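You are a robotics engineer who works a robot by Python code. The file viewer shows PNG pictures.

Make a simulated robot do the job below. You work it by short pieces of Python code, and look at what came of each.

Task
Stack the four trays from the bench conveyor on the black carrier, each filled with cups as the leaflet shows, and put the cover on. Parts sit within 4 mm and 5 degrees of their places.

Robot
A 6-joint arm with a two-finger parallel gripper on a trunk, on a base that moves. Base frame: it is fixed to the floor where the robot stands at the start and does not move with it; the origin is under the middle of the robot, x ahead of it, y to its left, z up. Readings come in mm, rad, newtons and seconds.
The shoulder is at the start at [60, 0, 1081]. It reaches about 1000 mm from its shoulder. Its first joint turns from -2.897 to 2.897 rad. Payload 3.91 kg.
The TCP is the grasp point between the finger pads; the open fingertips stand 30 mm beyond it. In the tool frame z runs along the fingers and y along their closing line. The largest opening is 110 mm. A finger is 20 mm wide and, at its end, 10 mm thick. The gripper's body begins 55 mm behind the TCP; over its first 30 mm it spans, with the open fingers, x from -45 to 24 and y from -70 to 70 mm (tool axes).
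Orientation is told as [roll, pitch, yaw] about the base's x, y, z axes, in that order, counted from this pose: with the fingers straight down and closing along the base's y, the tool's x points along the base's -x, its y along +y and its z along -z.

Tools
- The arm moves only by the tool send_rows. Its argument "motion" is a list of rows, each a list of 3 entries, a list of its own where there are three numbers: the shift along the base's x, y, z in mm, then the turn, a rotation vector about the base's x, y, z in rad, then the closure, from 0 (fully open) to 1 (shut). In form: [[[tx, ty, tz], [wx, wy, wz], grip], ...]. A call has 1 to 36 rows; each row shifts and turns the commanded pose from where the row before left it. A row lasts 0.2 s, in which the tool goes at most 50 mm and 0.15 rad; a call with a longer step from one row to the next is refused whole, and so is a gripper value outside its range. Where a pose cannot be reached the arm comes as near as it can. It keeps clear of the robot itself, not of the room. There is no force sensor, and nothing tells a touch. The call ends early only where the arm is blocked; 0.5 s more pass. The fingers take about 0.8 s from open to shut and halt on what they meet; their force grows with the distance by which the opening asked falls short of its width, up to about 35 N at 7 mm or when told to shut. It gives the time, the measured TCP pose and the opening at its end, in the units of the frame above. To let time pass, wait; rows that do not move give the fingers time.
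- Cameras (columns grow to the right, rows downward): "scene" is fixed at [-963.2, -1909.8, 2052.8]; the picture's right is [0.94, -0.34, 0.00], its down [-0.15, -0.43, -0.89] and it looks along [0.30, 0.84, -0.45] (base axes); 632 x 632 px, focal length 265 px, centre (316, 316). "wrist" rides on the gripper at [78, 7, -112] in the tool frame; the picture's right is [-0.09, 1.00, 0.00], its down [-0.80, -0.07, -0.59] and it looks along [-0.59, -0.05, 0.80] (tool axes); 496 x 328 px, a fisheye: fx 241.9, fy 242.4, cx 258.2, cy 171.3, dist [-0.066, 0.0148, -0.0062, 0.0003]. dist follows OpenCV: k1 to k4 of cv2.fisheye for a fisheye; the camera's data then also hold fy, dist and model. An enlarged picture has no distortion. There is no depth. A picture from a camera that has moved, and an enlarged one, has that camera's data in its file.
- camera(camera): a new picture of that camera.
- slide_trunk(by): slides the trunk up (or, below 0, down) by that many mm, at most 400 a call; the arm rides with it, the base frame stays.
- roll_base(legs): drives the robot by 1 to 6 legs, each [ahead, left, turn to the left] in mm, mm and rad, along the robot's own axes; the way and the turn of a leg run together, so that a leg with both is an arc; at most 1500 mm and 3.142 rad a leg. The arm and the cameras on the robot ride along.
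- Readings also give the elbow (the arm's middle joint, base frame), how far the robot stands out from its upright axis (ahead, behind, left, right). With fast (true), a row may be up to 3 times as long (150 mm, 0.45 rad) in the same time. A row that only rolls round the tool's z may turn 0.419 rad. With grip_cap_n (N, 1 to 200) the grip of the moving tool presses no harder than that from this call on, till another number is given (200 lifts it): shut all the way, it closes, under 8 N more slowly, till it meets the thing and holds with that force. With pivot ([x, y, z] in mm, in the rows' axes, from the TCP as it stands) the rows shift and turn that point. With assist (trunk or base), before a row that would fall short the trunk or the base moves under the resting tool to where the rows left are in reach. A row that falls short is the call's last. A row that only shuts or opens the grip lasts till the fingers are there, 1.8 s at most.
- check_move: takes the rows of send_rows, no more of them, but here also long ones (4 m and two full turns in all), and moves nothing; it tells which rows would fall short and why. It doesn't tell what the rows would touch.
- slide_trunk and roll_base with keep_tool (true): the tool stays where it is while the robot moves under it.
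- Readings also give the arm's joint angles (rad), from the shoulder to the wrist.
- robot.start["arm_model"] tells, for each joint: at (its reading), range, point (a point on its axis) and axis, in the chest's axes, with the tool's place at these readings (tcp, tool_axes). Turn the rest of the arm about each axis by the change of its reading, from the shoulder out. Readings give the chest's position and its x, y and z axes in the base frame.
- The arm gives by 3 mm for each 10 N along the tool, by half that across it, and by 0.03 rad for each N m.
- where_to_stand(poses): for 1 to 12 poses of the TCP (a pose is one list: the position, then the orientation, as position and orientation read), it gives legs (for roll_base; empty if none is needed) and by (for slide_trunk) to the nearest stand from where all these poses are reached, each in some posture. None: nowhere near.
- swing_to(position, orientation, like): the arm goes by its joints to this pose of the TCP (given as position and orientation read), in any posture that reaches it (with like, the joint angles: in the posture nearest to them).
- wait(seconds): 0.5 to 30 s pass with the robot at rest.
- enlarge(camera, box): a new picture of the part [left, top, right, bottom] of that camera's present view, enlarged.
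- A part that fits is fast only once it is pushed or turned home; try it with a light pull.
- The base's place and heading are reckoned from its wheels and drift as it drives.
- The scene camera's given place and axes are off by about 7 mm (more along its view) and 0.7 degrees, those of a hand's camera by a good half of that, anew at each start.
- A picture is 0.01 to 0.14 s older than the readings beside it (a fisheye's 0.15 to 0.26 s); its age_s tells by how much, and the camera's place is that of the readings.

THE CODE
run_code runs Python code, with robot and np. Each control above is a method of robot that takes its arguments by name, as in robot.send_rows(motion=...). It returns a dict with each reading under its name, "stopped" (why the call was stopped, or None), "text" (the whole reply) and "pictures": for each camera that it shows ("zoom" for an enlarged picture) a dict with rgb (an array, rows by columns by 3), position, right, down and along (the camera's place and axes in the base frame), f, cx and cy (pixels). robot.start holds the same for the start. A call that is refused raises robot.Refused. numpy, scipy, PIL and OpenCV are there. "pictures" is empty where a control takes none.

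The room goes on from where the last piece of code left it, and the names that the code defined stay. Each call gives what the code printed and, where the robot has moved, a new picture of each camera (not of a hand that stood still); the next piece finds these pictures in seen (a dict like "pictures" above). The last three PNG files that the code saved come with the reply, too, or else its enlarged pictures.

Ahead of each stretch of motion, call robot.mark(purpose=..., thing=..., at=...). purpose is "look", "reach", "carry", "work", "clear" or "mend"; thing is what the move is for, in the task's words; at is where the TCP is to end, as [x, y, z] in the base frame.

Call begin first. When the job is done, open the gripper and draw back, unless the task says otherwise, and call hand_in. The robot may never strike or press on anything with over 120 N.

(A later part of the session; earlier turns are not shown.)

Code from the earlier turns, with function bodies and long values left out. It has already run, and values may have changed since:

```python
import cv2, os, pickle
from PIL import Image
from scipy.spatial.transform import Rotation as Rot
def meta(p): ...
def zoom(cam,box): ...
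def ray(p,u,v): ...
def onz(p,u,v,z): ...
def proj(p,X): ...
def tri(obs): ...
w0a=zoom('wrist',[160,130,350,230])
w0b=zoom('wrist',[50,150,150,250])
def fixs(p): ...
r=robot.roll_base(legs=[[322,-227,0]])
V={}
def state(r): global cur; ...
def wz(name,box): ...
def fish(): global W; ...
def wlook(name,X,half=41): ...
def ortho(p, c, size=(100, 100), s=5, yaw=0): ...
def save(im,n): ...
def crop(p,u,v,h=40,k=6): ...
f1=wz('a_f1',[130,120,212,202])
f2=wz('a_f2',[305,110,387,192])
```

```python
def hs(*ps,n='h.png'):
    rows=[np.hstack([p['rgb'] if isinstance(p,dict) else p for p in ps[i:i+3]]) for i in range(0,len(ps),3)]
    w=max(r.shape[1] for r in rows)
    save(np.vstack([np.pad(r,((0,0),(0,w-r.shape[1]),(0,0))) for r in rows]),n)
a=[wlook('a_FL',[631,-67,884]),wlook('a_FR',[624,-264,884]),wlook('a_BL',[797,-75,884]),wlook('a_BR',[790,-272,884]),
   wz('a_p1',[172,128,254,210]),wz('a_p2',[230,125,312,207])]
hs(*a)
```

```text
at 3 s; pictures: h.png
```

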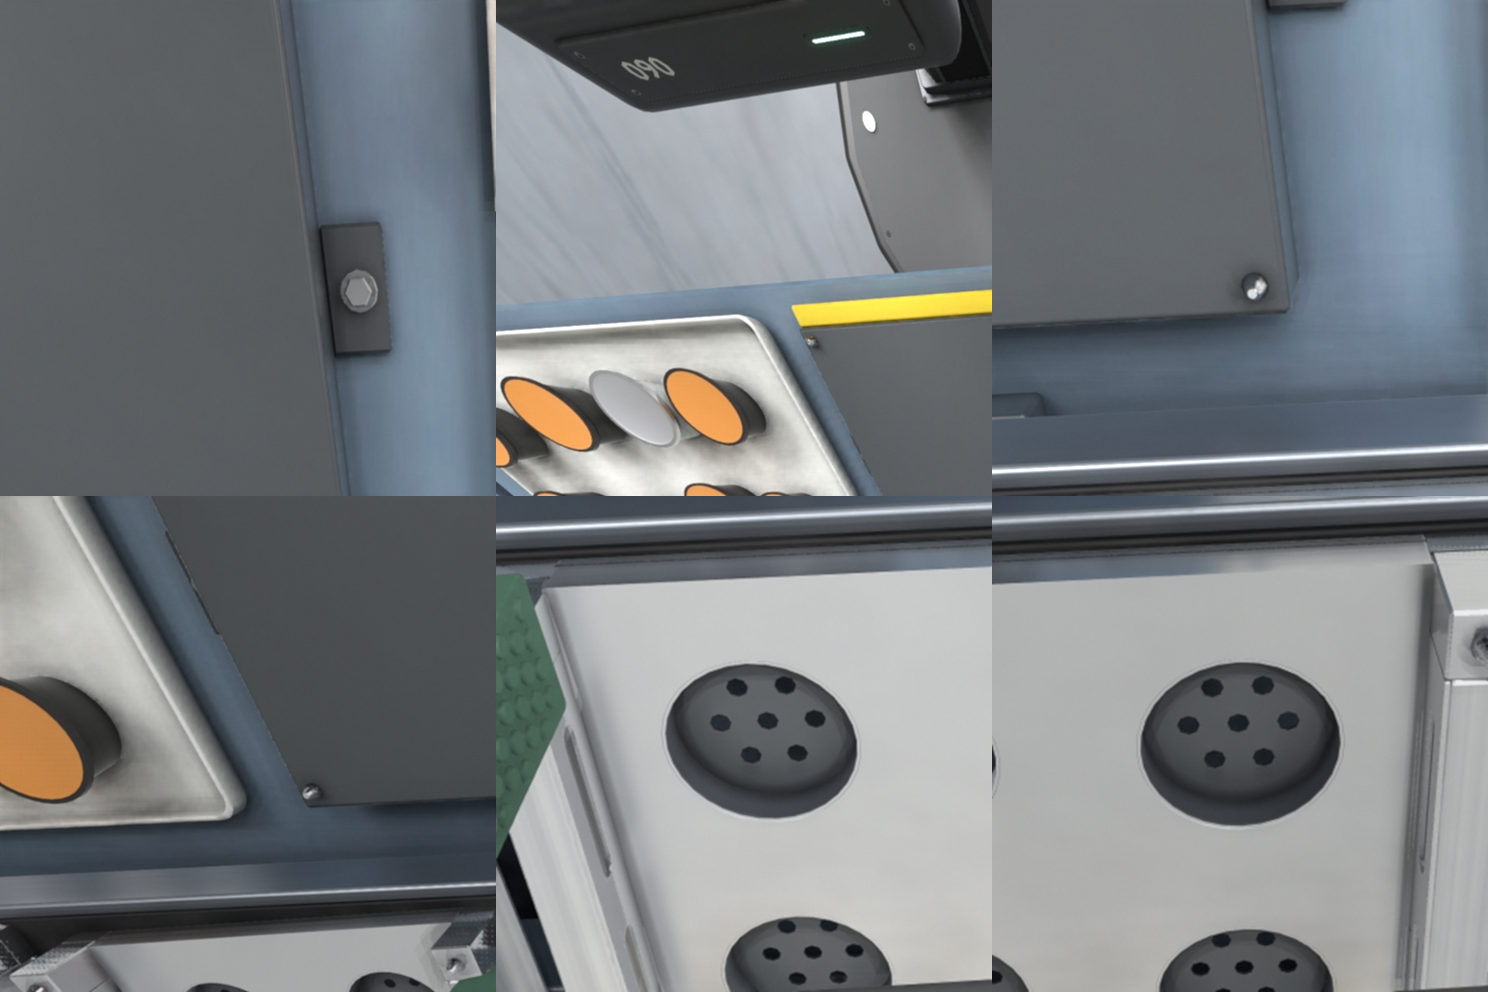

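```python
from scipy.optimize import least_squares
from scipy.ndimage import map_coordinates, gaussian_filter1d
def Rz(a): return Rot.from_rotvec([0,0,a])
def axes(p): 
    A=np.stack([p['right'],p['down'],p['along']],1); U,_,Vt=np.linalg.svd(A); return U@Vt
# nominal mount, in 'hand' axes (= base axes when rpy is 0)
M0t=np.array([-78.3,7.0,112.0])
M0R=Rot.from_matrix([Rot.from_euler('xyz',robot.start['orientation']).inv().as_matrix()@axes(robot.start['pictures']['wrist']),
                     Rot.from_euler('xyz',cur['orientation']).inv().as_matrix()@axes(W)]).mean()
Mt,MR=M0t.copy(),M0R
cmd=dict(p=np.array([772.5,-22.2,1103.4]),yaw=-0.005,tilt=0.0,g=0.0)
def Rof(yaw,tilt): return Rz(yaw)*Rot.from_rotvec([0,-tilt,0])
STOP={}; OBS=[]; F={}
def stop(name):
    global sname
    fish(); sname=name
    Rc=Rot.from_matrix(axes(W))*M0R.inv(); pc=W['position']-Rc.apply(M0t)
    Rr=Rot.from_euler('xyz',cur['orientation']); pr=np.array(cur['position'])
    STOP[name]=dict(pr=pr,Rr=Rr,pc=pc,Rc=Rc,pk=cmd['p'].copy(),Rk=Rof(cmd['yaw'],cmd['tilt']),p=(pr+pc)/2,R=Rot.concatenate([Rr,Rc]).mean(),W=W,w=cur['grip_width'])
    s=STOP[name]
    print(name,'cmd',s['pk'],'read-cmd',pr-s['pk'],'cam-cmd',pc-s['pk'],'mrad',1e3*(Rr*s['Rk'].inv()).as_rotvec(),1e3*(Rc*s['Rk'].inv()).as_rotvec(),'w',cur['grip_width'])
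def cal(p,sn=None):
    s=STOP[sn or p.get('stop',sname)]; q=dict(p); A=(s['R']*MR).as_matrix()
    q['position']=s['p']+s['R'].apply(Mt); q['right'],q['down'],q['along']=A[:,0],A[:,1],A[:,2]; q['stop']=sn or p.get('stop',sname); return q
def view(X,half=41):
    u,v=proj(cal(W),X)[0]
    if not(0<=u<=496 and 0<=v<=328): return None
    half=int(half)
    u=int(min(max(u,half),496-half)); v=int(min(max(v,half),328-half))
    return cal(zoom('wrist',[u-half,v-half,u+half,v+half]))
def chan(rgb,kind):
    f=rgb.astype(float)
    return (f[...,0]-f[...,2]) if kind=='orange' else f.mean(2)
def circ(p,c,r,kind='pocket',span=5,iters=3):
    # edge of a level circle; returns centre (on plane c[2]), radius, share of good edge points, rms
    I=chan(p['rgb'],kind); c=np.array(c,float); th=np.linspace(0,2*np.pi,120,endpoint=False)
    sg={'pocket':1,'dot':1,'orange':-1,'clear':-1,'bright':-1}[kind]
    for it in range(iters):
        rr=np.arange(max(r-span,0.2),r+span,0.05)
        X=np.stack([c[0]+np.outer(np.cos(th),rr),c[1]+np.outer(np.sin(th),rr),np.full((len(th),len(rr)),c[2])],-1)
        uv=proj(p,X.reshape(-1,3)); P=map_coordinates(I,[uv[:,1],uv[:,0]],order=1,cval=np.nan).reshape(len(th),-1)
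        ok=~np.isnan(P).any(1); P=np.nan_to_num(P)
        G=sg*gaussian_filter1d(P,5,axis=1,order=1); k=G.argmax(1); g=G.max(1)
        if ok.sum()<20: return None
        ok&=(g>0.3*np.percentile(g[ok],75))&(k>1)&(k<len(rr)-2)
        if ok.sum()<20: return None
        E=np.stack([c[0]+np.cos(th)*rr[k],c[1]+np.sin(th)*rr[k]],1)[ok]
        best=None; rng=np.random.default_rng(0)
        for _ in range(150):
            e=E[rng.choice(len(E),3,replace=False)]
            try: s=np.linalg.solve(np.c_[2*e,np.ones(3)],(e**2).sum(1))
            except: continue
            R_=np.sqrt(max(s[2]+s[0]**2+s[1]**2,0))
            if abs(R_-r)>0.2*r: continue
            n=(abs(np.hypot(*(E-s[:2]).T)-R_)<0.3).sum()
            if best is None or n>best[0]: best=(n,s[0],s[1],R_)
        if best is None: return None
        f=lambda x:np.hypot(*(E-x[:2]).T)-x[2]
        x=least_squares(f,best[1:],loss='cauchy',f_scale=0.15).x
        c[:2]=x[:2]; r=x[2]; span=max(span/2,1.2)
    res=f(x); good=abs(res)<0.35
    return c,r,good.sum()/len(th),res[good].std()
def addobs(name,p,X,r=None,rk=None,sig=0.0007):
    d=np.array(X)-p['position']; dc=np.array([d@p['right'],d@p['down'],d@p['along']]); n=np.linalg.norm(dc)
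    OBS[:]=[o for o in OBS if not(o['f']==name and o['s']==p['stop'])]
    OBS.append(dict(f=name,s=p['stop'],d=dc/n,rho=None if r is None else r/n,rk=rk,sig=sig))
    if name not in F: F[name]=np.array(X,float)
stop('a')
for k in V: V[k]['stop']='a'
for nm,u,v in(('a_p1',762-496,741-496),('a_p2',1240-992,744-496)):
    p=cal(V[nm]); c=circ(p,onz(p,u,v,918),24); print(c)
for nm,u,v in(('a_p1',768-496,720-496),('a_p2',1239-992,722-496),('a_p1',813-496,952-496),('a_p2',1244-992,967-496)):
    p=cal(V[nm]); print(circ(p,onz(p,u,v,908),2.5,'dot',1.5))
p=cal(V['a_cups'])
for u,v in[(35,283),(114,297),(217,327),(302,298),(188,401),(262,376),(48,381),(123,394)]:
    X=onz(p,u,v,886); print(X,circ(p,X,27,'orange',6))
p=cal(V['a_car'])
for u,v in[(419,134),(104,158),(458,412),(234,424)]: print(onz(p,u,v,882))
```

```text
a cmd [ 772.5  -22.2 1103.4] read-cmd [ 0.3  0.  -0.6] cam-cmd [-0.5 -0.3  0.8] mrad [0. 1. 1.] [-0.6  1.1 -0.1] w 109.9
(array([ 902.1, -103.6,  918. ]), np.float64(25.582897639927303), np.float64(1.0), np.float64(0.05542748812060107))
(array([905.5, -14.8, 918. ]), np.float64(25.55072909073086), np.float64(1.0), np.float64(0.053373406011616345))
(array([ 901.3, -103.4,  908. ]), np.float64(2.7670237916472913), np.float64(1.0), np.float64(0.0583773412219262))
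(array([904.8, -14.8, 908. ]), np.float64(2.7641204247761464), np.float64(1.0), np.float64(0.05786391167330797))
(array([ 989.8, -107. ,  908. ]), np.float64(2.6972282738810747), np.float64(1.0), np.float64(0.05860789106713056))
(array([993.1, -18.4, 908. ]), np.float64(2.699824106748609), np.float64(1.0), np.float64(0.04609038620798954))
[659.9  31.2 886. ] (array([661.3,  30.4, 886. ]), np.float64(26.190058037354234), np.float64(0.8416666666666667), np.float64(0.1207475877036635))
[678.7 114.7 886. ] (array([681. , 114.1, 886. ]), np.float64(26.11163183747325), np.float64(0.8166666666666667), np.float64(0.1475368258346864))
[715.5 235.2 886. ] (array([717.6, 235.2, 886. ]), np.float64(26.128659394135305), np.float64(0.825), np.float64(0.1426666634790668))
[698.1 313.2 886. ] (array([701.2, 314.4, 886. ]), np.float64(26.122846359090342), np.float64(0.85), np.float64(0.1393690088747537))
[794.  233.9 886. ] (array([796. , 233.4, 886. ]), np.float64(26.214106438661492), np.float64(0.8166666666666667), np.float64(0.1652369374273659))
[772. 314. 886.] (array([773.6, 313.7, 886. ]), np.float64(26.267909411818504), np.float64(0.7333333333333333), np.float64(0.18319222540037214))
[752.9  48.6 886. ] (array([752.1,  48.1, 886. ]), np.float64(20.143803193850587), np.float64(0.225), np.float64(0.2121545850667719))
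[777.3 146.4 886. ] (array([773.4, 143.6, 886. ]), np.float64(24.461952303144933), np.float64(0.2), np.float64(0.2001506507542804))
[633.9 -69.4 882. ]
[ 625.9 -265.9  882. ]
[802.2 -76.8 882. ]
[ 794.5 -273.8  882. ]
at 3 s; pictures: none, as the robot has not moved
```

```python
import time
RAD={'pocket':25.4,'orange':26.0,'clear':29.0,'dot':2.73}
KIND={}
TY=-0.04
def quad(c,yaw,a=44,b=44):
    return {k:np.array(c)+Rz(yaw).apply([sx*a,sy*b,0]) for k,(sx,sy) in dict(FL=(-1,1),FR=(-1,-1),BL=(1,1),BR=(1,-1)).items()}
for t,c in dict(T1=[959,186,919],T2=[947.5,-61,919],T3=[939,-301,919],T4=[926,-547,919]).items():
    for k,X in quad(c,TY).items(): F[t+k]=X; KIND[t+k]='pocket'
for n,xy in dict(L1=(661.3,30.4),L2=(681,114.1),L3=(717.6,235.2),L4=(701.2,314.4),L5=(796,233.4),L6=(773.6,313.7),
                 R1=(651,-400),R2=(750,-400),R3=(733,-474),R4=(645,-548),R5=(646,-648),R6=(725,-644)).items():
    F[n]=np.array([*xy,886.]);KIND[n]='orange'
for n,xy in dict(CL1=(752.9,48.6),CL2=(777.3,146.4),CR1=(645,-468),CR2=(744,-559)).items():
    F[n]=np.array([*xy,886.]);KIND[n]='clear'
# gripper mask in the fisheye (body only)
def hidden(X):
    u,v=proj(cal(W),X)[0]
    if not(8<u<488 and 4<v<324) or np.hypot(u-258,v-171)>246: return True
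    return cv2.pointPolygonTest(np.float32([[108,213],[402,203],[424,328],[88,328]]),(float(u),float(v)),False)>0
def measure(names,span=6,show=True,minq=0.45):
    ims=[]
    for n in names:
        X=F[n]; k=KIND[n]
        if hidden(X): continue
        dist=np.linalg.norm(X-cal(W)['position'])
        p=view(X,max(20,min(80,242*(RAD[k]+10)/dist)))
        if p is None: continue
        c=circ(p,X,RAD[k],k,span if k!='dot' else 1.5)
        im=p['rgb'].copy()
        ok=c is not None and c[2]>=minq
        if c is not None:
            th=np.linspace(0,6.283,40); uv=proj(p,c[0]+c[1]*np.c_[np.cos(th),np.sin(th),0*th])
            for a in uv: cv2.circle(im,(int(round(a[0])),int(round(a[1]))),2,(0,255,0) if ok else (255,0,0),-1)
            print(n,c[0],'d',c[0]-X,'r %.2f q %.2f rms %.2f'%c[1:],'' if ok else 'REJ')
        if ok:
            addobs(n,p,c[0],c[1],k,sig=0.0004 if c[2]>0.75 else 0.001)
            if k=='pocket' and c[2]>0.75:
                d=circ(p,c[0]-[0,0,9.5],2.73,'dot',1.5)
                if d is not None and d[2]>0.8:
                    KIND[n+'d']='dot'; addobs(n+'d',p,d[0],sig=0.0004)
        cv2.putText(im,n,(5,35),0,1.2,(255,255,0),2); ims.append(cv2.resize(im,(300,300),interpolation=cv2.INTER_AREA))
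    if show and ims:
        while len(ims)%5 and len(ims)>5: ims.append(ims[0]*0)
        save(np.vstack([np.hstack(ims[i:i+5]) for i in range(0,len(ims),5)]),'m.png')
t0=time.time()
measure([n for n in list(F) if KIND[n]!='dot'],span=9)
print(time.time()-t0)
```

```text
T1FL [914.3 229.9 919. ] d [-2.5 -1.9  0. ] r 25.38 q 1.00 rms 0.07 
T1FR [911.  141.9 919. ] d [-2.3 -1.9  0. ] r 25.44 q 0.38 rms 0.04 REJ
T1BL [1002.7  226.5  919. ] d [-2.  -1.7  0. ] r 25.34 q 0.44 rms 0.04 REJ
T1BR [999.9 139.3 919. ] d [-1.3 -1.   0. ] r 26.53 q 0.18 rms 0.11 REJ
T2FL [905.  -14.7 919. ] d [-0.3  0.6  0. ] r 25.53 q 1.00 rms 0.06 
T2FR [ 901.5 -103.3  919. ] d [-0.3 -0.1  0. ] r 25.56 q 1.00 rms 0.05 
T3FL [ 899.2 -259.5  919. ] d [ 2.4 -4.2  0. ] r 25.64 q 0.67 rms 0.05 
T3FR [ 897.5 -348.6  919. ] d [ 4.3 -5.4  0. ] r 25.61 q 1.00 rms 0.06 
T3BL [ 984.9 -258.6  919. ] d [0.2 0.2 0. ] r 24.28 q 0.20 rms 0.15 REJ
T3BR [ 986.6 -350.4  919. ] d [ 5.4 -3.6  0. ] r 25.70 q 0.54 rms 0.06 
T4FL [ 885.9 -508.2  919. ] d [ 2.1 -6.9  0. ] r 25.59 q 0.62 rms 0.08 
T4FR [ 882.4 -597.6  919. ] d [ 2.1 -8.4  0. ] r 25.65 q 0.99 rms 0.11 
T4BL [ 974.7 -511.9  919. ] d [ 3.  -7.1  0. ] r 25.54 q 0.62 rms 0.08 
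T4BR [ 971.5 -601.4  919. ] d [ 3.2 -8.6  0. ] r 25.64 q 0.88 rms 0.10 
L2 [681.2 114.4 886. ] d [0.2 0.3 0. ] r 26.01 q 1.00 rms 0.04 
L3 [717.9 235.8 886. ] d [0.3 0.6 0. ] r 26.02 q 1.00 rms 0.05 
L4 [701.2 314.6 886. ] d [-0.   0.2  0. ] r 26.04 q 0.92 rms 0.11 
L5 [796.4 234.  886. ] d [0.4 0.6 0. ] r 25.97 q 1.00 rms 0.04 
L6 [773.9 314.1 886. ] d [0.3 0.4 0. ] r 25.98 q 0.93 rms 0.04 
R1 [ 659. -392.  886.] d [8. 8. 0.] r 26.45 q 0.95 rms 0.15 
R2 [ 758.4 -391.8  886. ] d [8.4 8.2 0. ] r 26.29 q 1.00 rms 0.07 
R3 [ 743.3 -462.7  886. ] d [10.3 11.3  0. ] r 26.40 q 1.00 rms 0.11 
CL1 [754.6  48.5 886. ] d [ 1.7 -0.1  0. ] r 27.53 q 0.40 rms 0.12 REJ
CL2 [781.4 148.3 886. ] d [4.1 1.9 0. ] r 25.97 q 0.55 rms 0.04 
CR1 [ 652.1 -458.8  886. ] d [7.1 9.2 0. ] r 28.21 q 0.28 rms 0.14 REJ
CR2 [ 751.8 -549.9  886. ] d [7.8 9.1 0. ] r 26.99 q 0.47 rms 0.15 
51.67615723609924
at 3 s; pictures: m.png
```

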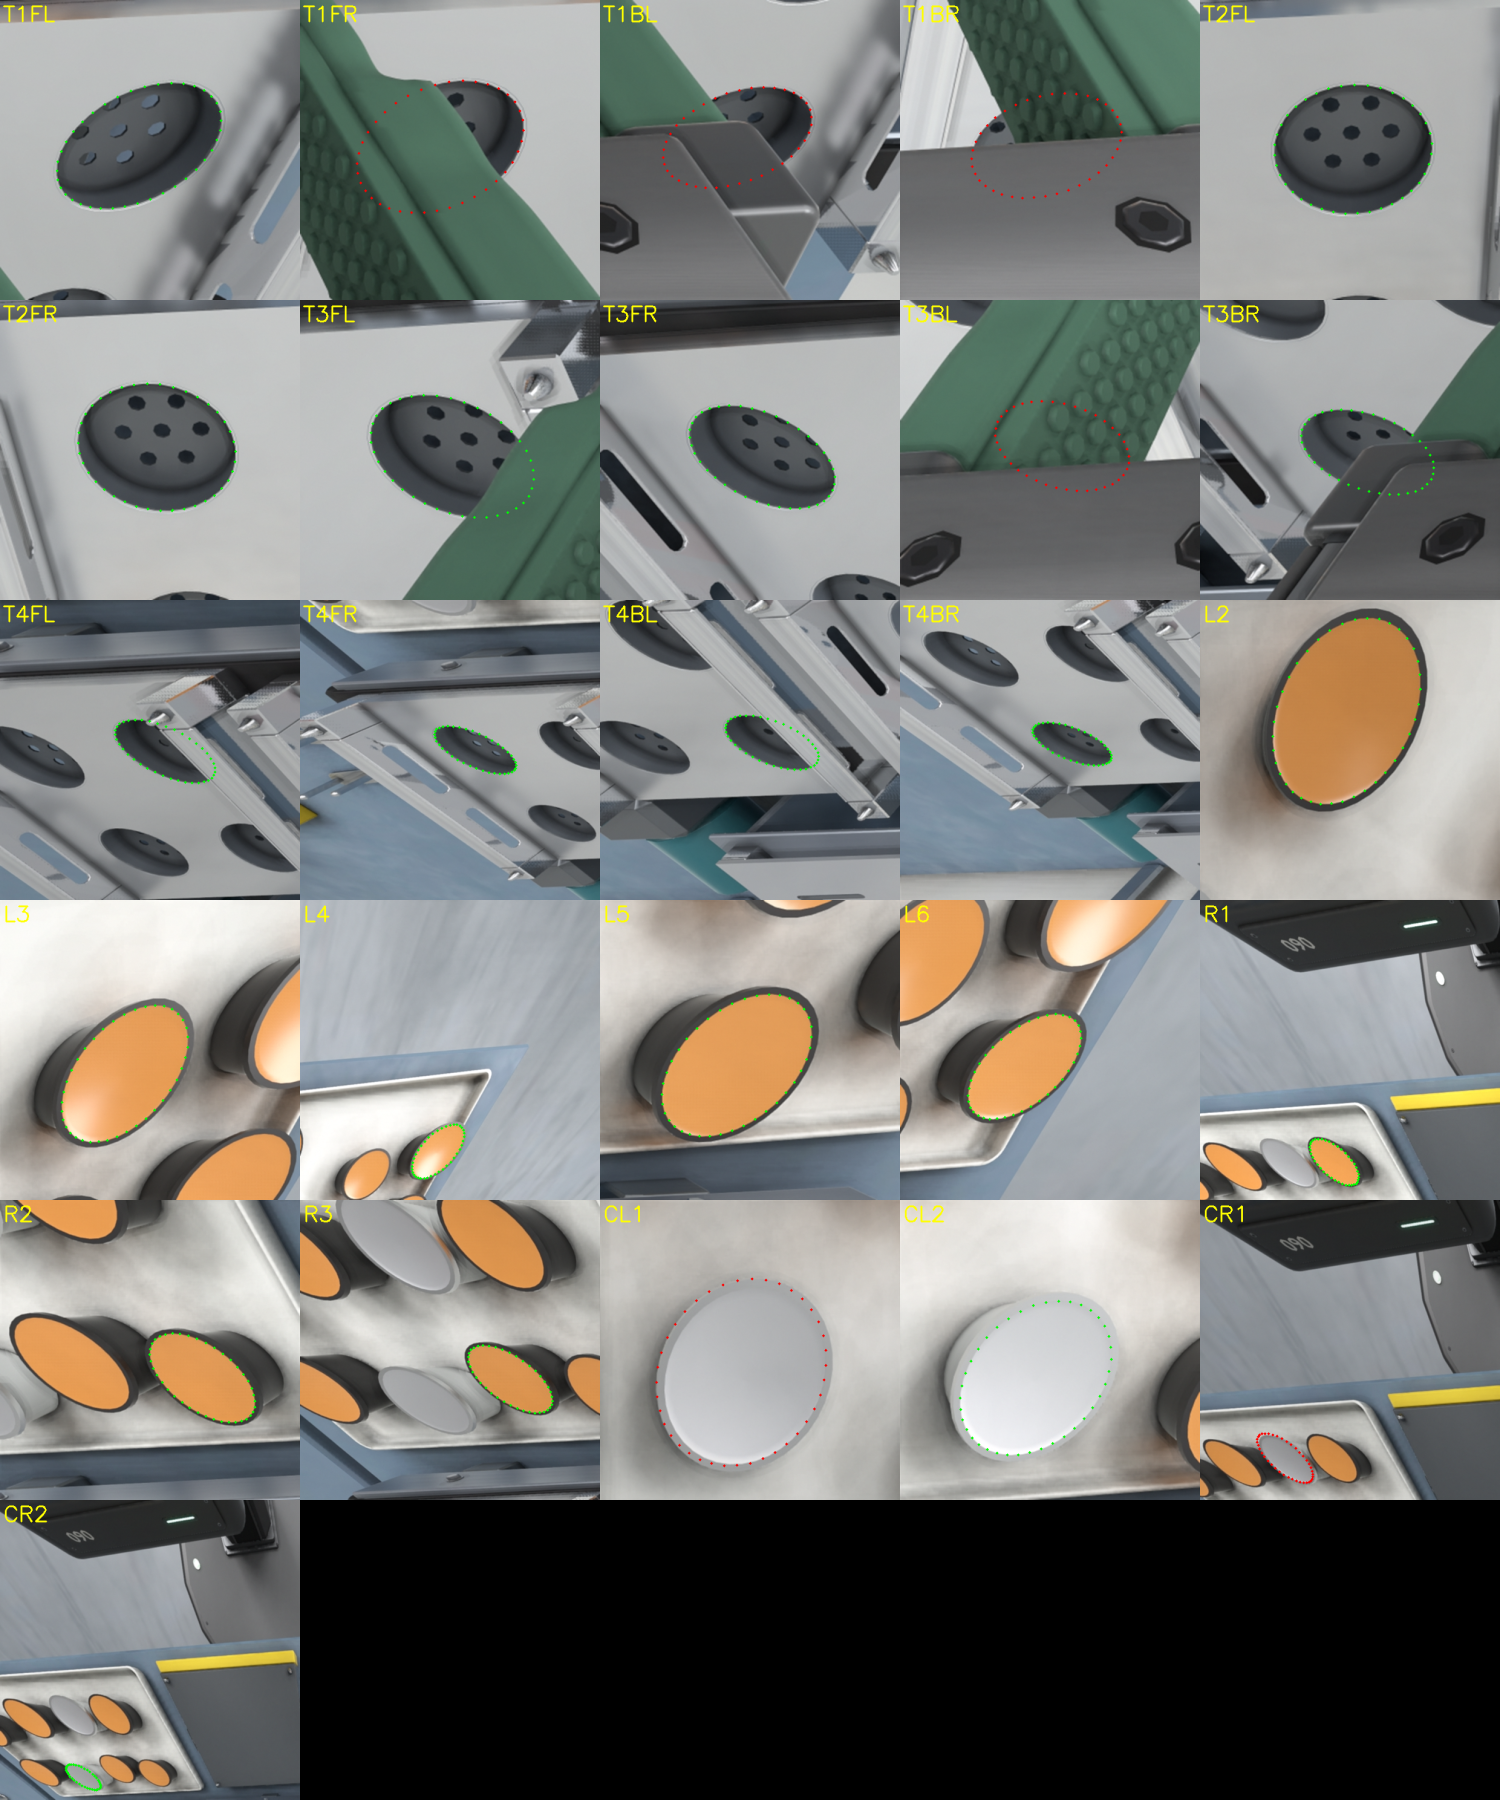

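```python
OBS[:]=[o for o in OBS if o['f'] not in('CL2','CR2') and not (o['f'].endswith('d') and o['f'][:2] in('T4','T1','T3'))]
for n in list(F):
    if n.endswith('d') and not any(o['f']==n for o in OBS): del F[n]
RAD['clear']=26.0
def grid(im,c,size,s,step=5):
    im=im.copy(); nx,ny=im.shape[:2]
    for x in np.arange(np.ceil((c[0]-size[0]/2)/step)*step,c[0]+size[0]/2,step):
        r_=int(round(nx/2-0.5-(x-c[0])*s)); cv2.line(im,(0,r_),(14,r_),(255,0,0),1); cv2.line(im,(ny-14,r_),(ny,r_),(255,0,0),1); cv2.putText(im,'%d'%x,(15,r_+4),0,0.4,(255,255,0),1)
    for y in np.arange(np.ceil((c[1]-size[1]/2)/step)*step,c[1]+size[1]/2,step):
        c_=int(round(ny/2-0.5-(y-c[1])*s)); cv2.line(im,(c_,0),(c_,14),(255,0,0),1); cv2.line(im,(c_,nx-14),(c_,nx),(255,0,0),1); cv2.putText(im,'%d'%y,(c_-14,26),0,0.4,(255,255,0),1)
    return im
def opix(c,size,s,u,v): return np.array([c[0]+(size[0]*s/2-0.5-v)/s, c[1]+(size[1]*s/2-0.5-u)/s, c[2]])
ims=[];PV={}
for n,X,p in [('FL',[634,-69.5,879],cal(V['a_car'])),('FR',[626,-266,879],cal(V['a_car'])),('BL',[802,-77,879],None),('BR',[794.5,-274,879],None),('bolt',[719,-45,862],None)]:
    if p is None: p=view(X,24)
    PV[n]=(p,np.array(X,float))
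    ims.append(grid(ortho(p,X,(40,40),12),X,(40,40),12,10))
hs(*ims)
```

```text
at 3 s; pictures: h.png
```

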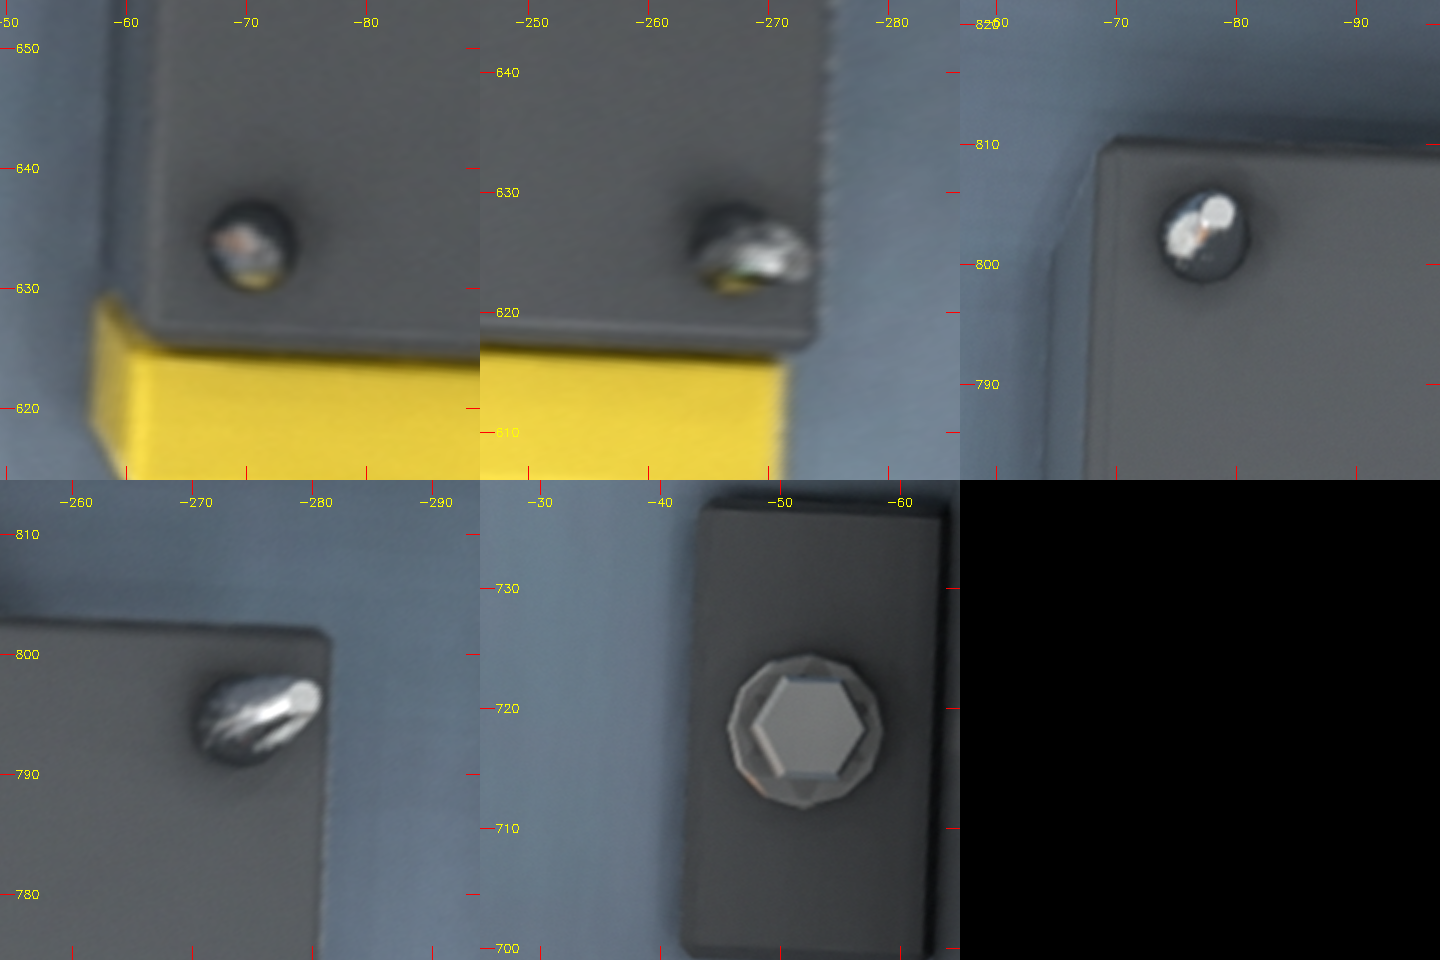

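```python
for n,(u,v) in dict(FL=(253,246),FR=(253,247),BL=(246,238),BR=(240,240),bolt=(325,251)).items():
    p,X=PV[n]; Y=opix(X,(40,40),12,u,v); KIND['P'+n]='manual'; addobs('P'+n,p,Y,sig=0.0008); print(n,Y)
# fingertip corners in hand axes, as seen
FING=[]
for p,u,v,X in[(f1,592,295,[-9.6,-55.1,-29.7]),(f1,670,525,[9.7,-55.1,-29.7]),(f2,300,290,[-9.6,55.1,-29.7]),(f2,271,522,[9.7,55.1,-29.7])]:
    d=np.array([(u/2-0.25-p['cx'])/p['f'],(v/2-0.25-p['cy'])/p['f'],1]); FING.append((d/np.linalg.norm(d),np.array(X)))
EXTRA=[]
def ba(verbose=True,usecmd=True):
    global Mt,MR
    sn=list(STOP); fn=sorted({o['f'] for o in OBS}); rk=sorted({o['rk'] for o in OBS if o['rk']})
    si={s:12+6*i for i,s in enumerate(sn)}; b=12+6*len(sn); fi={f:b+3*i for i,f in enumerate(fn)}; b+=3*len(fn); ri={k:b+i for i,k in enumerate(rk)}
    x0=np.zeros(b+len(rk)); x0[:3]=Mt-M0t; x0[3:6]=1e3*(MR*M0R.inv()).as_rotvec()
    for s in sn: x0[si[s]:si[s]+3]=STOP[s]['p']; x0[si[s]+3:si[s]+6]=1e3*(STOP[s]['R']*STOP[s]['Rr'].inv()).as_rotvec()
    for f in fn: x0[fi[f]:fi[f]+3]=F[f]
    for k in rk: x0[ri[k]]=RAD[k]
    D=np.array([o['d'] for o in OBS]); SG=np.array([o['sig'] for o in OBS]); IS=np.array([sn.index(o['s']) for o in OBS]); IF=np.array([fi[o['f']] for o in OBS])
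    hr=np.array([o['rho'] is not None for o in OBS]); RHO=np.array([o['rho'] for o in OBS if o['rho'] is not None]); IR=np.array([ri[o['rk']] for o in OBS if o['rho'] is not None])
    Rr=Rot.concatenate([STOP[s]['Rr'] for s in sn]);Rc=Rot.concatenate([STOP[s]['Rc'] for s in sn]);Rk=Rot.concatenate([STOP[s]['Rk'] for s in sn])
    pr,pc,pk=[np.array([STOP[s][k] for s in sn]) for k in('pr','pc','pk')]; Z0={f:F[f][2] for f in fn}
    def res(x,parts=False):
        mt=M0t+x[:3]; mR=Rot.from_rotvec(x[3:6]/1e3)*M0R
        S=x[12:12+6*len(sn)].reshape(-1,6); P=S[:,:3]; R=Rot.from_rotvec(S[:,3:]/1e3)*Rr
        C=P+R.apply(mt); CR=(R*mR).as_matrix()
        X=x[IF[:,None]+np.arange(3)]-C[IS]; n=np.linalg.norm(X,axis=1)
        d=np.einsum('nij,ni->nj',CR[IS],X)/n[:,None]
        e=(d-D)/SG[:,None]; er=(x[IR]/n[hr]/RHO-1)/(SG[hr]*8)
        ef=np.array([(mR.inv().apply(Xf-mt)/np.linalg.norm(Xf-mt)-df)/0.003 for df,Xf in FING])
        out=[e.ravel(),er,ef.ravel(),x[:3]/3,x[3:6]/5,x[6:9]/2,x[9:12]/5,((P-pr)/0.8).ravel(),((P-pc)/0.8).ravel(),((R*Rr.inv()).as_rotvec()/0.0012).ravel(),((R*Rc.inv()).as_rotvec()/0.0012).ravel(),
             ((P-pk-x[6:9])/(1.0 if usecmd else 30)).ravel(),(((R*Rk.inv()).as_rotvec()-x[9:12]/1e3)/0.004).ravel(),np.array([(x[fi[f]+2]-Z0[f])/30 for f in fn])]
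        g=lambda f:x[fi[f]:fi[f]+3]
        for grp in (['PFL','PFR','PBL','PBR'],[f for f in fn if f[0] in'LR' and f[1:].isdigit() or f[:2] in('CL','CR')],[f for f in fn if f[0]=='T' and len(f)==4]):
            z=np.array([g(f)[2] for f in grp if f in fi])
            if len(z): out.append((z-z.mean())/0.25)
        for f in fn:
            if f.endswith('d') and f[:-1] in fi: out.append((g(f)-g(f[:-1]))[:2]/0.1)
        for fx in EXTRA: out.append(np.atleast_1d(fx(g,fi)))
        if parts: return e,er,ef
        return np.concatenate(out)
    s=least_squares(res,x0,loss='soft_l1',f_scale=2.0); x=s.x
    Mt=M0t+x[:3]; MR=Rot.from_rotvec(x[3:6]/1e3)*M0R
    for k in sn: STOP[k]['p']=x[si[k]:si[k]+3].copy(); STOP[k]['R']=Rot.from_rotvec(x[si[k]+3:si[k]+6]/1e3)*STOP[k]['Rr']
    for f in fn: F[f]=x[fi[f]:fi[f]+3].copy()
    for k in rk: RAD[k]=x[ri[k]]
    global KOFF,KROT; KOFF=x[6:9].copy(); KROT=x[9:12].copy()
    e,er,ef=res(x,True); sd=np.sqrt(np.diag(np.linalg.pinv(s.jac.T@s.jac)))
    if verbose:
        print('mount',x[:6],'sd',sd[:6],'cmd off',x[6:12],'rad',{k:round(RAD[k],2) for k in rk},'rms %.2f %.2f %.2f'%(e.std(),er.std(),ef.std()))
        for k in sn[-4:]: print(' ',k,STOP[k]['p'],'-cmd',STOP[k]['p']-STOP[k]['pk'],1e3*(STOP[k]['R']*STOP[k]['Rk'].inv()).as_rotvec(),'sd',sd[si[k]:si[k]+3])
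        bad=[(o['f'],o['s'],round(float(np.linalg.norm(a)),1)) for o,a in zip(OBS,e) if np.linalg.norm(a)>3]
        if bad: print('  bad',bad)
    return {f:sd[fi[f]:fi[f]+3] for f in fn}
def plan(wps,acc=700.):
    # wps: dict(p, yaw, tilt, g, v, b); corners rounded by b mm; returns rows and end state
    st=dict(cmd); P=[np.r_[st['p'],st['yaw'],st['tilt'],st['g']]]; VM=[];B=[]
    for w in wps:
        st={**st,**{k:w[k] for k in('p','yaw','tilt','g') if k in w}}
        P.append(np.r_[st['p'],st['yaw'],st['tilt'],st['g']]); VM.append(w.get('v',220)); B.append(w.get('b',30))
    P=np.array(P,float); ln=lambda d:max(np.linalg.norm(d[:3]),np.hypot(d[3],d[4])*340,1e-6)
    L=[ln(P[i+1]-P[i]) for i in range(len(P)-1)]; pts=[P[0]];vs=[VM[0]]; a=P[0]
    for i in range(len(L)):
        if i<len(L)-1:
            b0=min(B[i],L[i]*(0.5 if i>0 else 0.8)); b1=min(B[i],L[i+1]*(0.5 if i<len(L)-2 else 0.8))
            e=P[i+1]-(P[i+1]-P[i])*b0/L[i]; n_=P[i+1]+(P[i+2]-P[i+1])*b1/L[i+1]
        else: e=P[i+1]
        for t in np.linspace(0,1,max(2,int(ln(e-a)*2)+2))[1:]: pts.append(a+(e-a)*t); vs.append(VM[i])
        if i<len(L)-1:
            for t in np.linspace(0,1,int(b0+b1)*2+2)[1:]:
                pts.append((1-t)**2*e+2*t*(1-t)*P[i+1]+t*t*n_); vs.append(min(VM[i]+(VM[i+1]-VM[i])*t,170 if ln(P[i+1]-P[i])>0 else 170))
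            a=n_
    pts=np.array(pts); v=np.array(vs,float); ds=np.array([ln(d) for d in np.diff(pts,axis=0)]); v[0]=v[-1]=8
    for i in range(1,len(v)): v[i]=min(v[i],np.sqrt(v[i-1]**2+2*acc*ds[i-1]))
    for i in range(len(v)-2,-1,-1): v[i]=min(v[i],np.sqrt(v[i+1]**2+2*acc*ds[i]))
    T=np.r_[0,np.cumsum(2*ds/(v[1:]+v[:-1]))]; N=max(1,int(np.ceil(T[-1]/0.2)))
    Q=np.stack([np.interp(np.linspace(0,T[-1],N+1),T,pts[:,j]) for j in range(6)],1)
    rows=[[(Q[i+1,:3]-Q[i,:3]).tolist(),(Rof(*Q[i+1,3:5])*Rof(*Q[i,3:5]).inv()).as_rotvec().tolist(),float(np.clip(Q[i+1,5],0,1))] for i in range(N)]
    return rows,Q
def setcmd(q): cmd.update(p=np.array(q[:3]),yaw=float(q[3]),tilt=float(q[4]),g=float(q[5]))
def send(rows,Q,**kw):
    assert len(rows)<=36,len(rows)
    r=robot.send_rows(motion=rows,**kw); state(r); setcmd(Q[-1])
    print('n',len(rows),'t',r['t'],'pos',np.array(r['position']),'err',np.array(r['position'])-cmd['p'],'rpy',r['orientation'],'w',r['grip_width'],'q',r['joint angles'],'trunk',r['trunk travel left (down, up)'],'STOPPED '+str(r['stopped']) if r['stopped'] else '')
    if r['stopped']: print(r['text']); raise RuntimeError('stopped')
    return r
def go(wps,tail=0,**kw):
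    rows,Q=plan(wps); rows+=[[[0,0,0],[0,0,0],rows[-1][2]]]*tail
    return send(rows,Q,**kw)
def grip(g,**kw):
    q=np.r_[cmd['p'],cmd['yaw'],cmd['tilt'],g]; return send([[[0,0,0],[0,0,0],float(g)]],[q],**kw)
def G(w): return 1-w/110
sd=ba()
print({k:F[k] for k in('T2FL','T2FR','PFL','PBR','L2')})
c=(F['T2FL']+F['T2FR'])/2+Rz(-0.04).apply([44,0,0]); print(c)
wps=[dict(p=[c[0],c[1],1015],yaw=-0.04-np.pi/4)]
rows,Q=plan(wps); print(robot.check_move(motion=rows)['text'])
robot.mark(purpose='reach',thing='first tray',at=[round(c[0]),round(c[1]),940])
go(wps)
```

```text
FL [633.5 -70.6 879. ]
FR [ 625.4 -267.1  879. ]
BL [802.1 -77.5 879. ]
BR [ 794.5 -274.   879. ]
bolt [718.  -52.1 862. ]
mount [-4.8  2.8  1.5  5.  -2.1  1.6] sd [0.8 0.5 0.8 1.2 4.3 3.8] cmd off [-0.1 -0.1  0.1 -0.1  0.6  0.3] rad {'orange': np.float64(26.26), 'pocket': np.float64(25.61)} rms 0.05 0.67 0.37
  a [ 772.4  -22.3 1103.5] -cmd [-0.1 -0.1  0.1] [-0.2  1.   0.4] sd [0.6 0.6 0.6]
{'T2FL': array([901.9, -10. , 919.3]), 'T2FR': array([898.3, -98.9, 919.3]), 'PFL': array([629.3, -66.4, 879. ]), 'PBR': array([ 790.9, -269.6,  879. ]), 'L2': array([676.8, 119.7, 886. ])}
[944.1 -56.2 919.3]
every row is in reach
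n 8 t 5.5 pos [ 943.7  -54.5 1014.9] err [-0.4  1.7 -0.1] rpy [-0.002, 0.001, -0.829] w 109.9 q [-0.405, 0.82, 0.0, 1.161, 0.002, 1.159, 1.227] trunk [-496.0, 44.0]
at 6 s; pictures: scene, wrist
```

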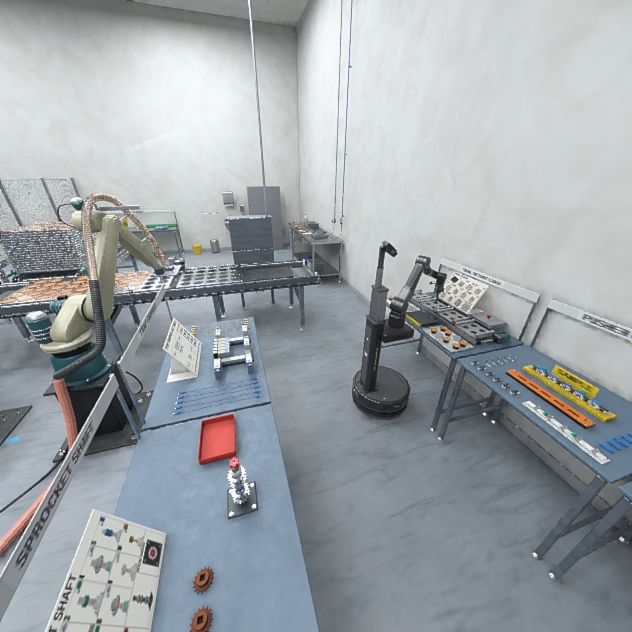

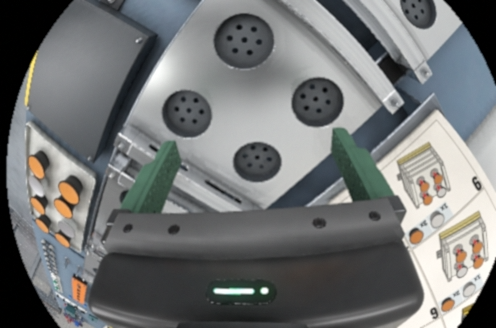

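```python
stop('b')
for k,X in quad([944.1,-56.2,919.3],-0.04,44.4,44.4).items():
    if k[0]=='B': F['T2'+k]=X
F['R4']=np.array([648,-532,886.]);F['R5']=np.array([649,-630,886.]);F['R6']=np.array([728,-626,886.]);F['CR1']=np.array([648,-453,886.]);F['CR2']=np.array([747,-543,886.])
F['T1BL']=F['T1FL']+Rz(-0.04).apply([88.6,0,0])
measure(['T2FL','T2FR','T2BL','T2BR','T1BL','T1BR','T1FR','R1','R2','R3','R4','R5','R6'],span=7)
sd=ba()
print({k:F[k] for k in F if k[:2]=='T2'})
```

```text
b cmd [ 944.1  -56.2 1015. ] read-cmd [-0.4  1.7 -0.1] cam-cmd [-0.2  0.7 -0.5] mrad [-0.6  2.1 -3.6] [ 3.2  2.6 -0.5] w 109.9
T2FL [897.4  -9.1 919.3] d [-4.6  0.9  0. ] r 26.03 q 0.86 rms 0.14 
T2FR [893.4 -98.1 919.3] d [-4.9  0.8  0. ] r 25.75 q 1.00 rms 0.04 
T2BL [986.3 -12.5 919.3] d [-3.9  1.2  0. ] r 25.80 q 1.00 rms 0.04 
T2BR [ 982.8 -101.8  919.3] d [-3.8  0.5  0. ] r 25.82 q 1.00 rms 0.04 
T1BR [992.5 145.8 919. ] d [-8.7  5.5  0. ] r 25.66 q 1.00 rms 0.05 
R1 [ 655.8 -385.   886.1] d [0.2 1.8 0. ] r 26.23 q 0.95 rms 0.11 
R2 [ 754.9 -385.1  886.1] d [0.1 1.7 0. ] r 26.26 q 1.00 rms 0.08 
R3 [ 739.7 -455.6  886.1] d [-0.   1.4  0. ] r 26.28 q 1.00 rms 0.10 
R4 [ 647.3 -533.8  886. ] d [-0.7 -1.8  0. ] r 26.41 q 0.90 rms 0.16 
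R5 [ 651.8 -631.8  886. ] d [ 2.8 -1.8  0. ] r 26.60 q 0.70 rms 0.19 
R6 [ 731.5 -625.1  886. ] d [3.5 0.9 0. ] r 26.51 q 0.81 rms 0.19 
mount [-4.2  2.4  1.5  5.7  1.3  5.1] sd [0.5 0.4 0.7 1.  1.9 3.2] cmd off [-0.2  0.4 -0.1  0.4  1.2 -0.5] rad {'orange': np.float64(26.4), 'pocket': np.float64(25.1)} rms 0.27 0.95 0.42
  a [ 772.3  -21.8 1103.3] -cmd [-0.2  0.4 -0.1] [-0.4  1.1  0.4] sd [0.5 0.5 0.5]
  b [ 943.9  -55.6 1014.8] -cmd [-0.2  0.6 -0.2] [ 1.5  2.2 -1.6] sd [0.5 0.5 0.5]
{'T2FL': array([897.2,  -9.2, 924.6]), 'T2FR': array([893.8, -96.1, 924.5]), 'T2BL': array([984. , -12.2, 924.5]), 'T2BR': array([980.8, -99.1, 924.5]), 'T2FLd': array([897.1,  -9.1, 913.7]), 'T2FRd': array([893.8, -96.1, 913.6]), 'T2BLd': array([984. , -12.2, 913.6]), 'T2BRd': array([980.9, -99.1, 913.6])}
at 6 s; pictures: m.png
```

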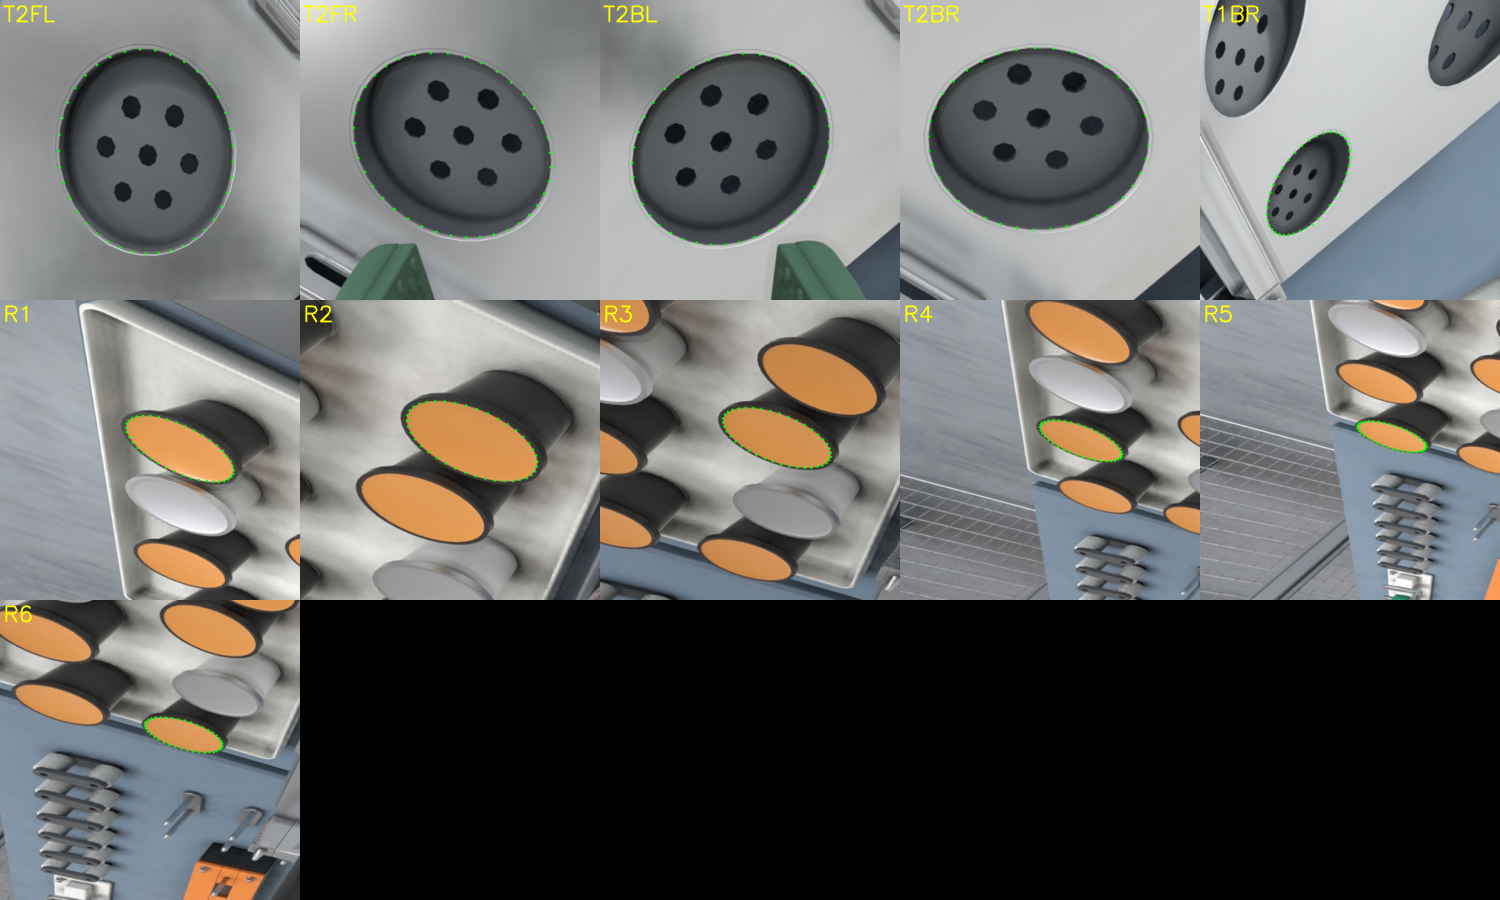

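```python
def tiles(items,size=40,s=12,half=24):
    global PV; PV={}; ims=[]
    for n,X in items.items():
        X=np.array(X,float); p=view(X,half)
        if p is None: print(n,'not in view'); continue
        PV[n]=(p,X,size,s); im=grid(ortho(p,X,(size,size),s),X,(size,size),s,10); cv2.putText(im,n,(60,im.shape[0]-25),0,0.8,(0,255,0),2); ims.append(im)
    hs(*ims); print(list(PV))
def pick(n,u,v,sig=0.0008,name=None):
    p,X,size,s=PV[n]; w=int(size*s); Y=opix(X,(size,size),s,u%w,v%w); KIND[name or n]='manual'; addobs(name or n,p,Y,sig=sig); return Y
tc=np.mean([F['T2'+k] for k in('FL','FR','BL','BR')],0)
q=quad([tc[0],tc[1],950],-0.038,84,98)
tiles({**{n:F[n] for n in('PFR','PBL','PBR','PFL','Pbolt')},**{'t2p'+k:q[k] for k in q}})
lf=zoom('wrist',[385,110,496,300]); save(cv2.resize(np.rot90(lf['rgb'],2).copy(),None,fx=2,fy=2,interpolation=cv2.INTER_CUBIC),'l.png')
```

```text
PFL not in view
Pbolt not in view
t2pFL not in view
['PFR', 'PBL', 'PBR', 't2pFR', 't2pBL', 't2pBR']
at 6 s; pictures: h.png, l.png
```

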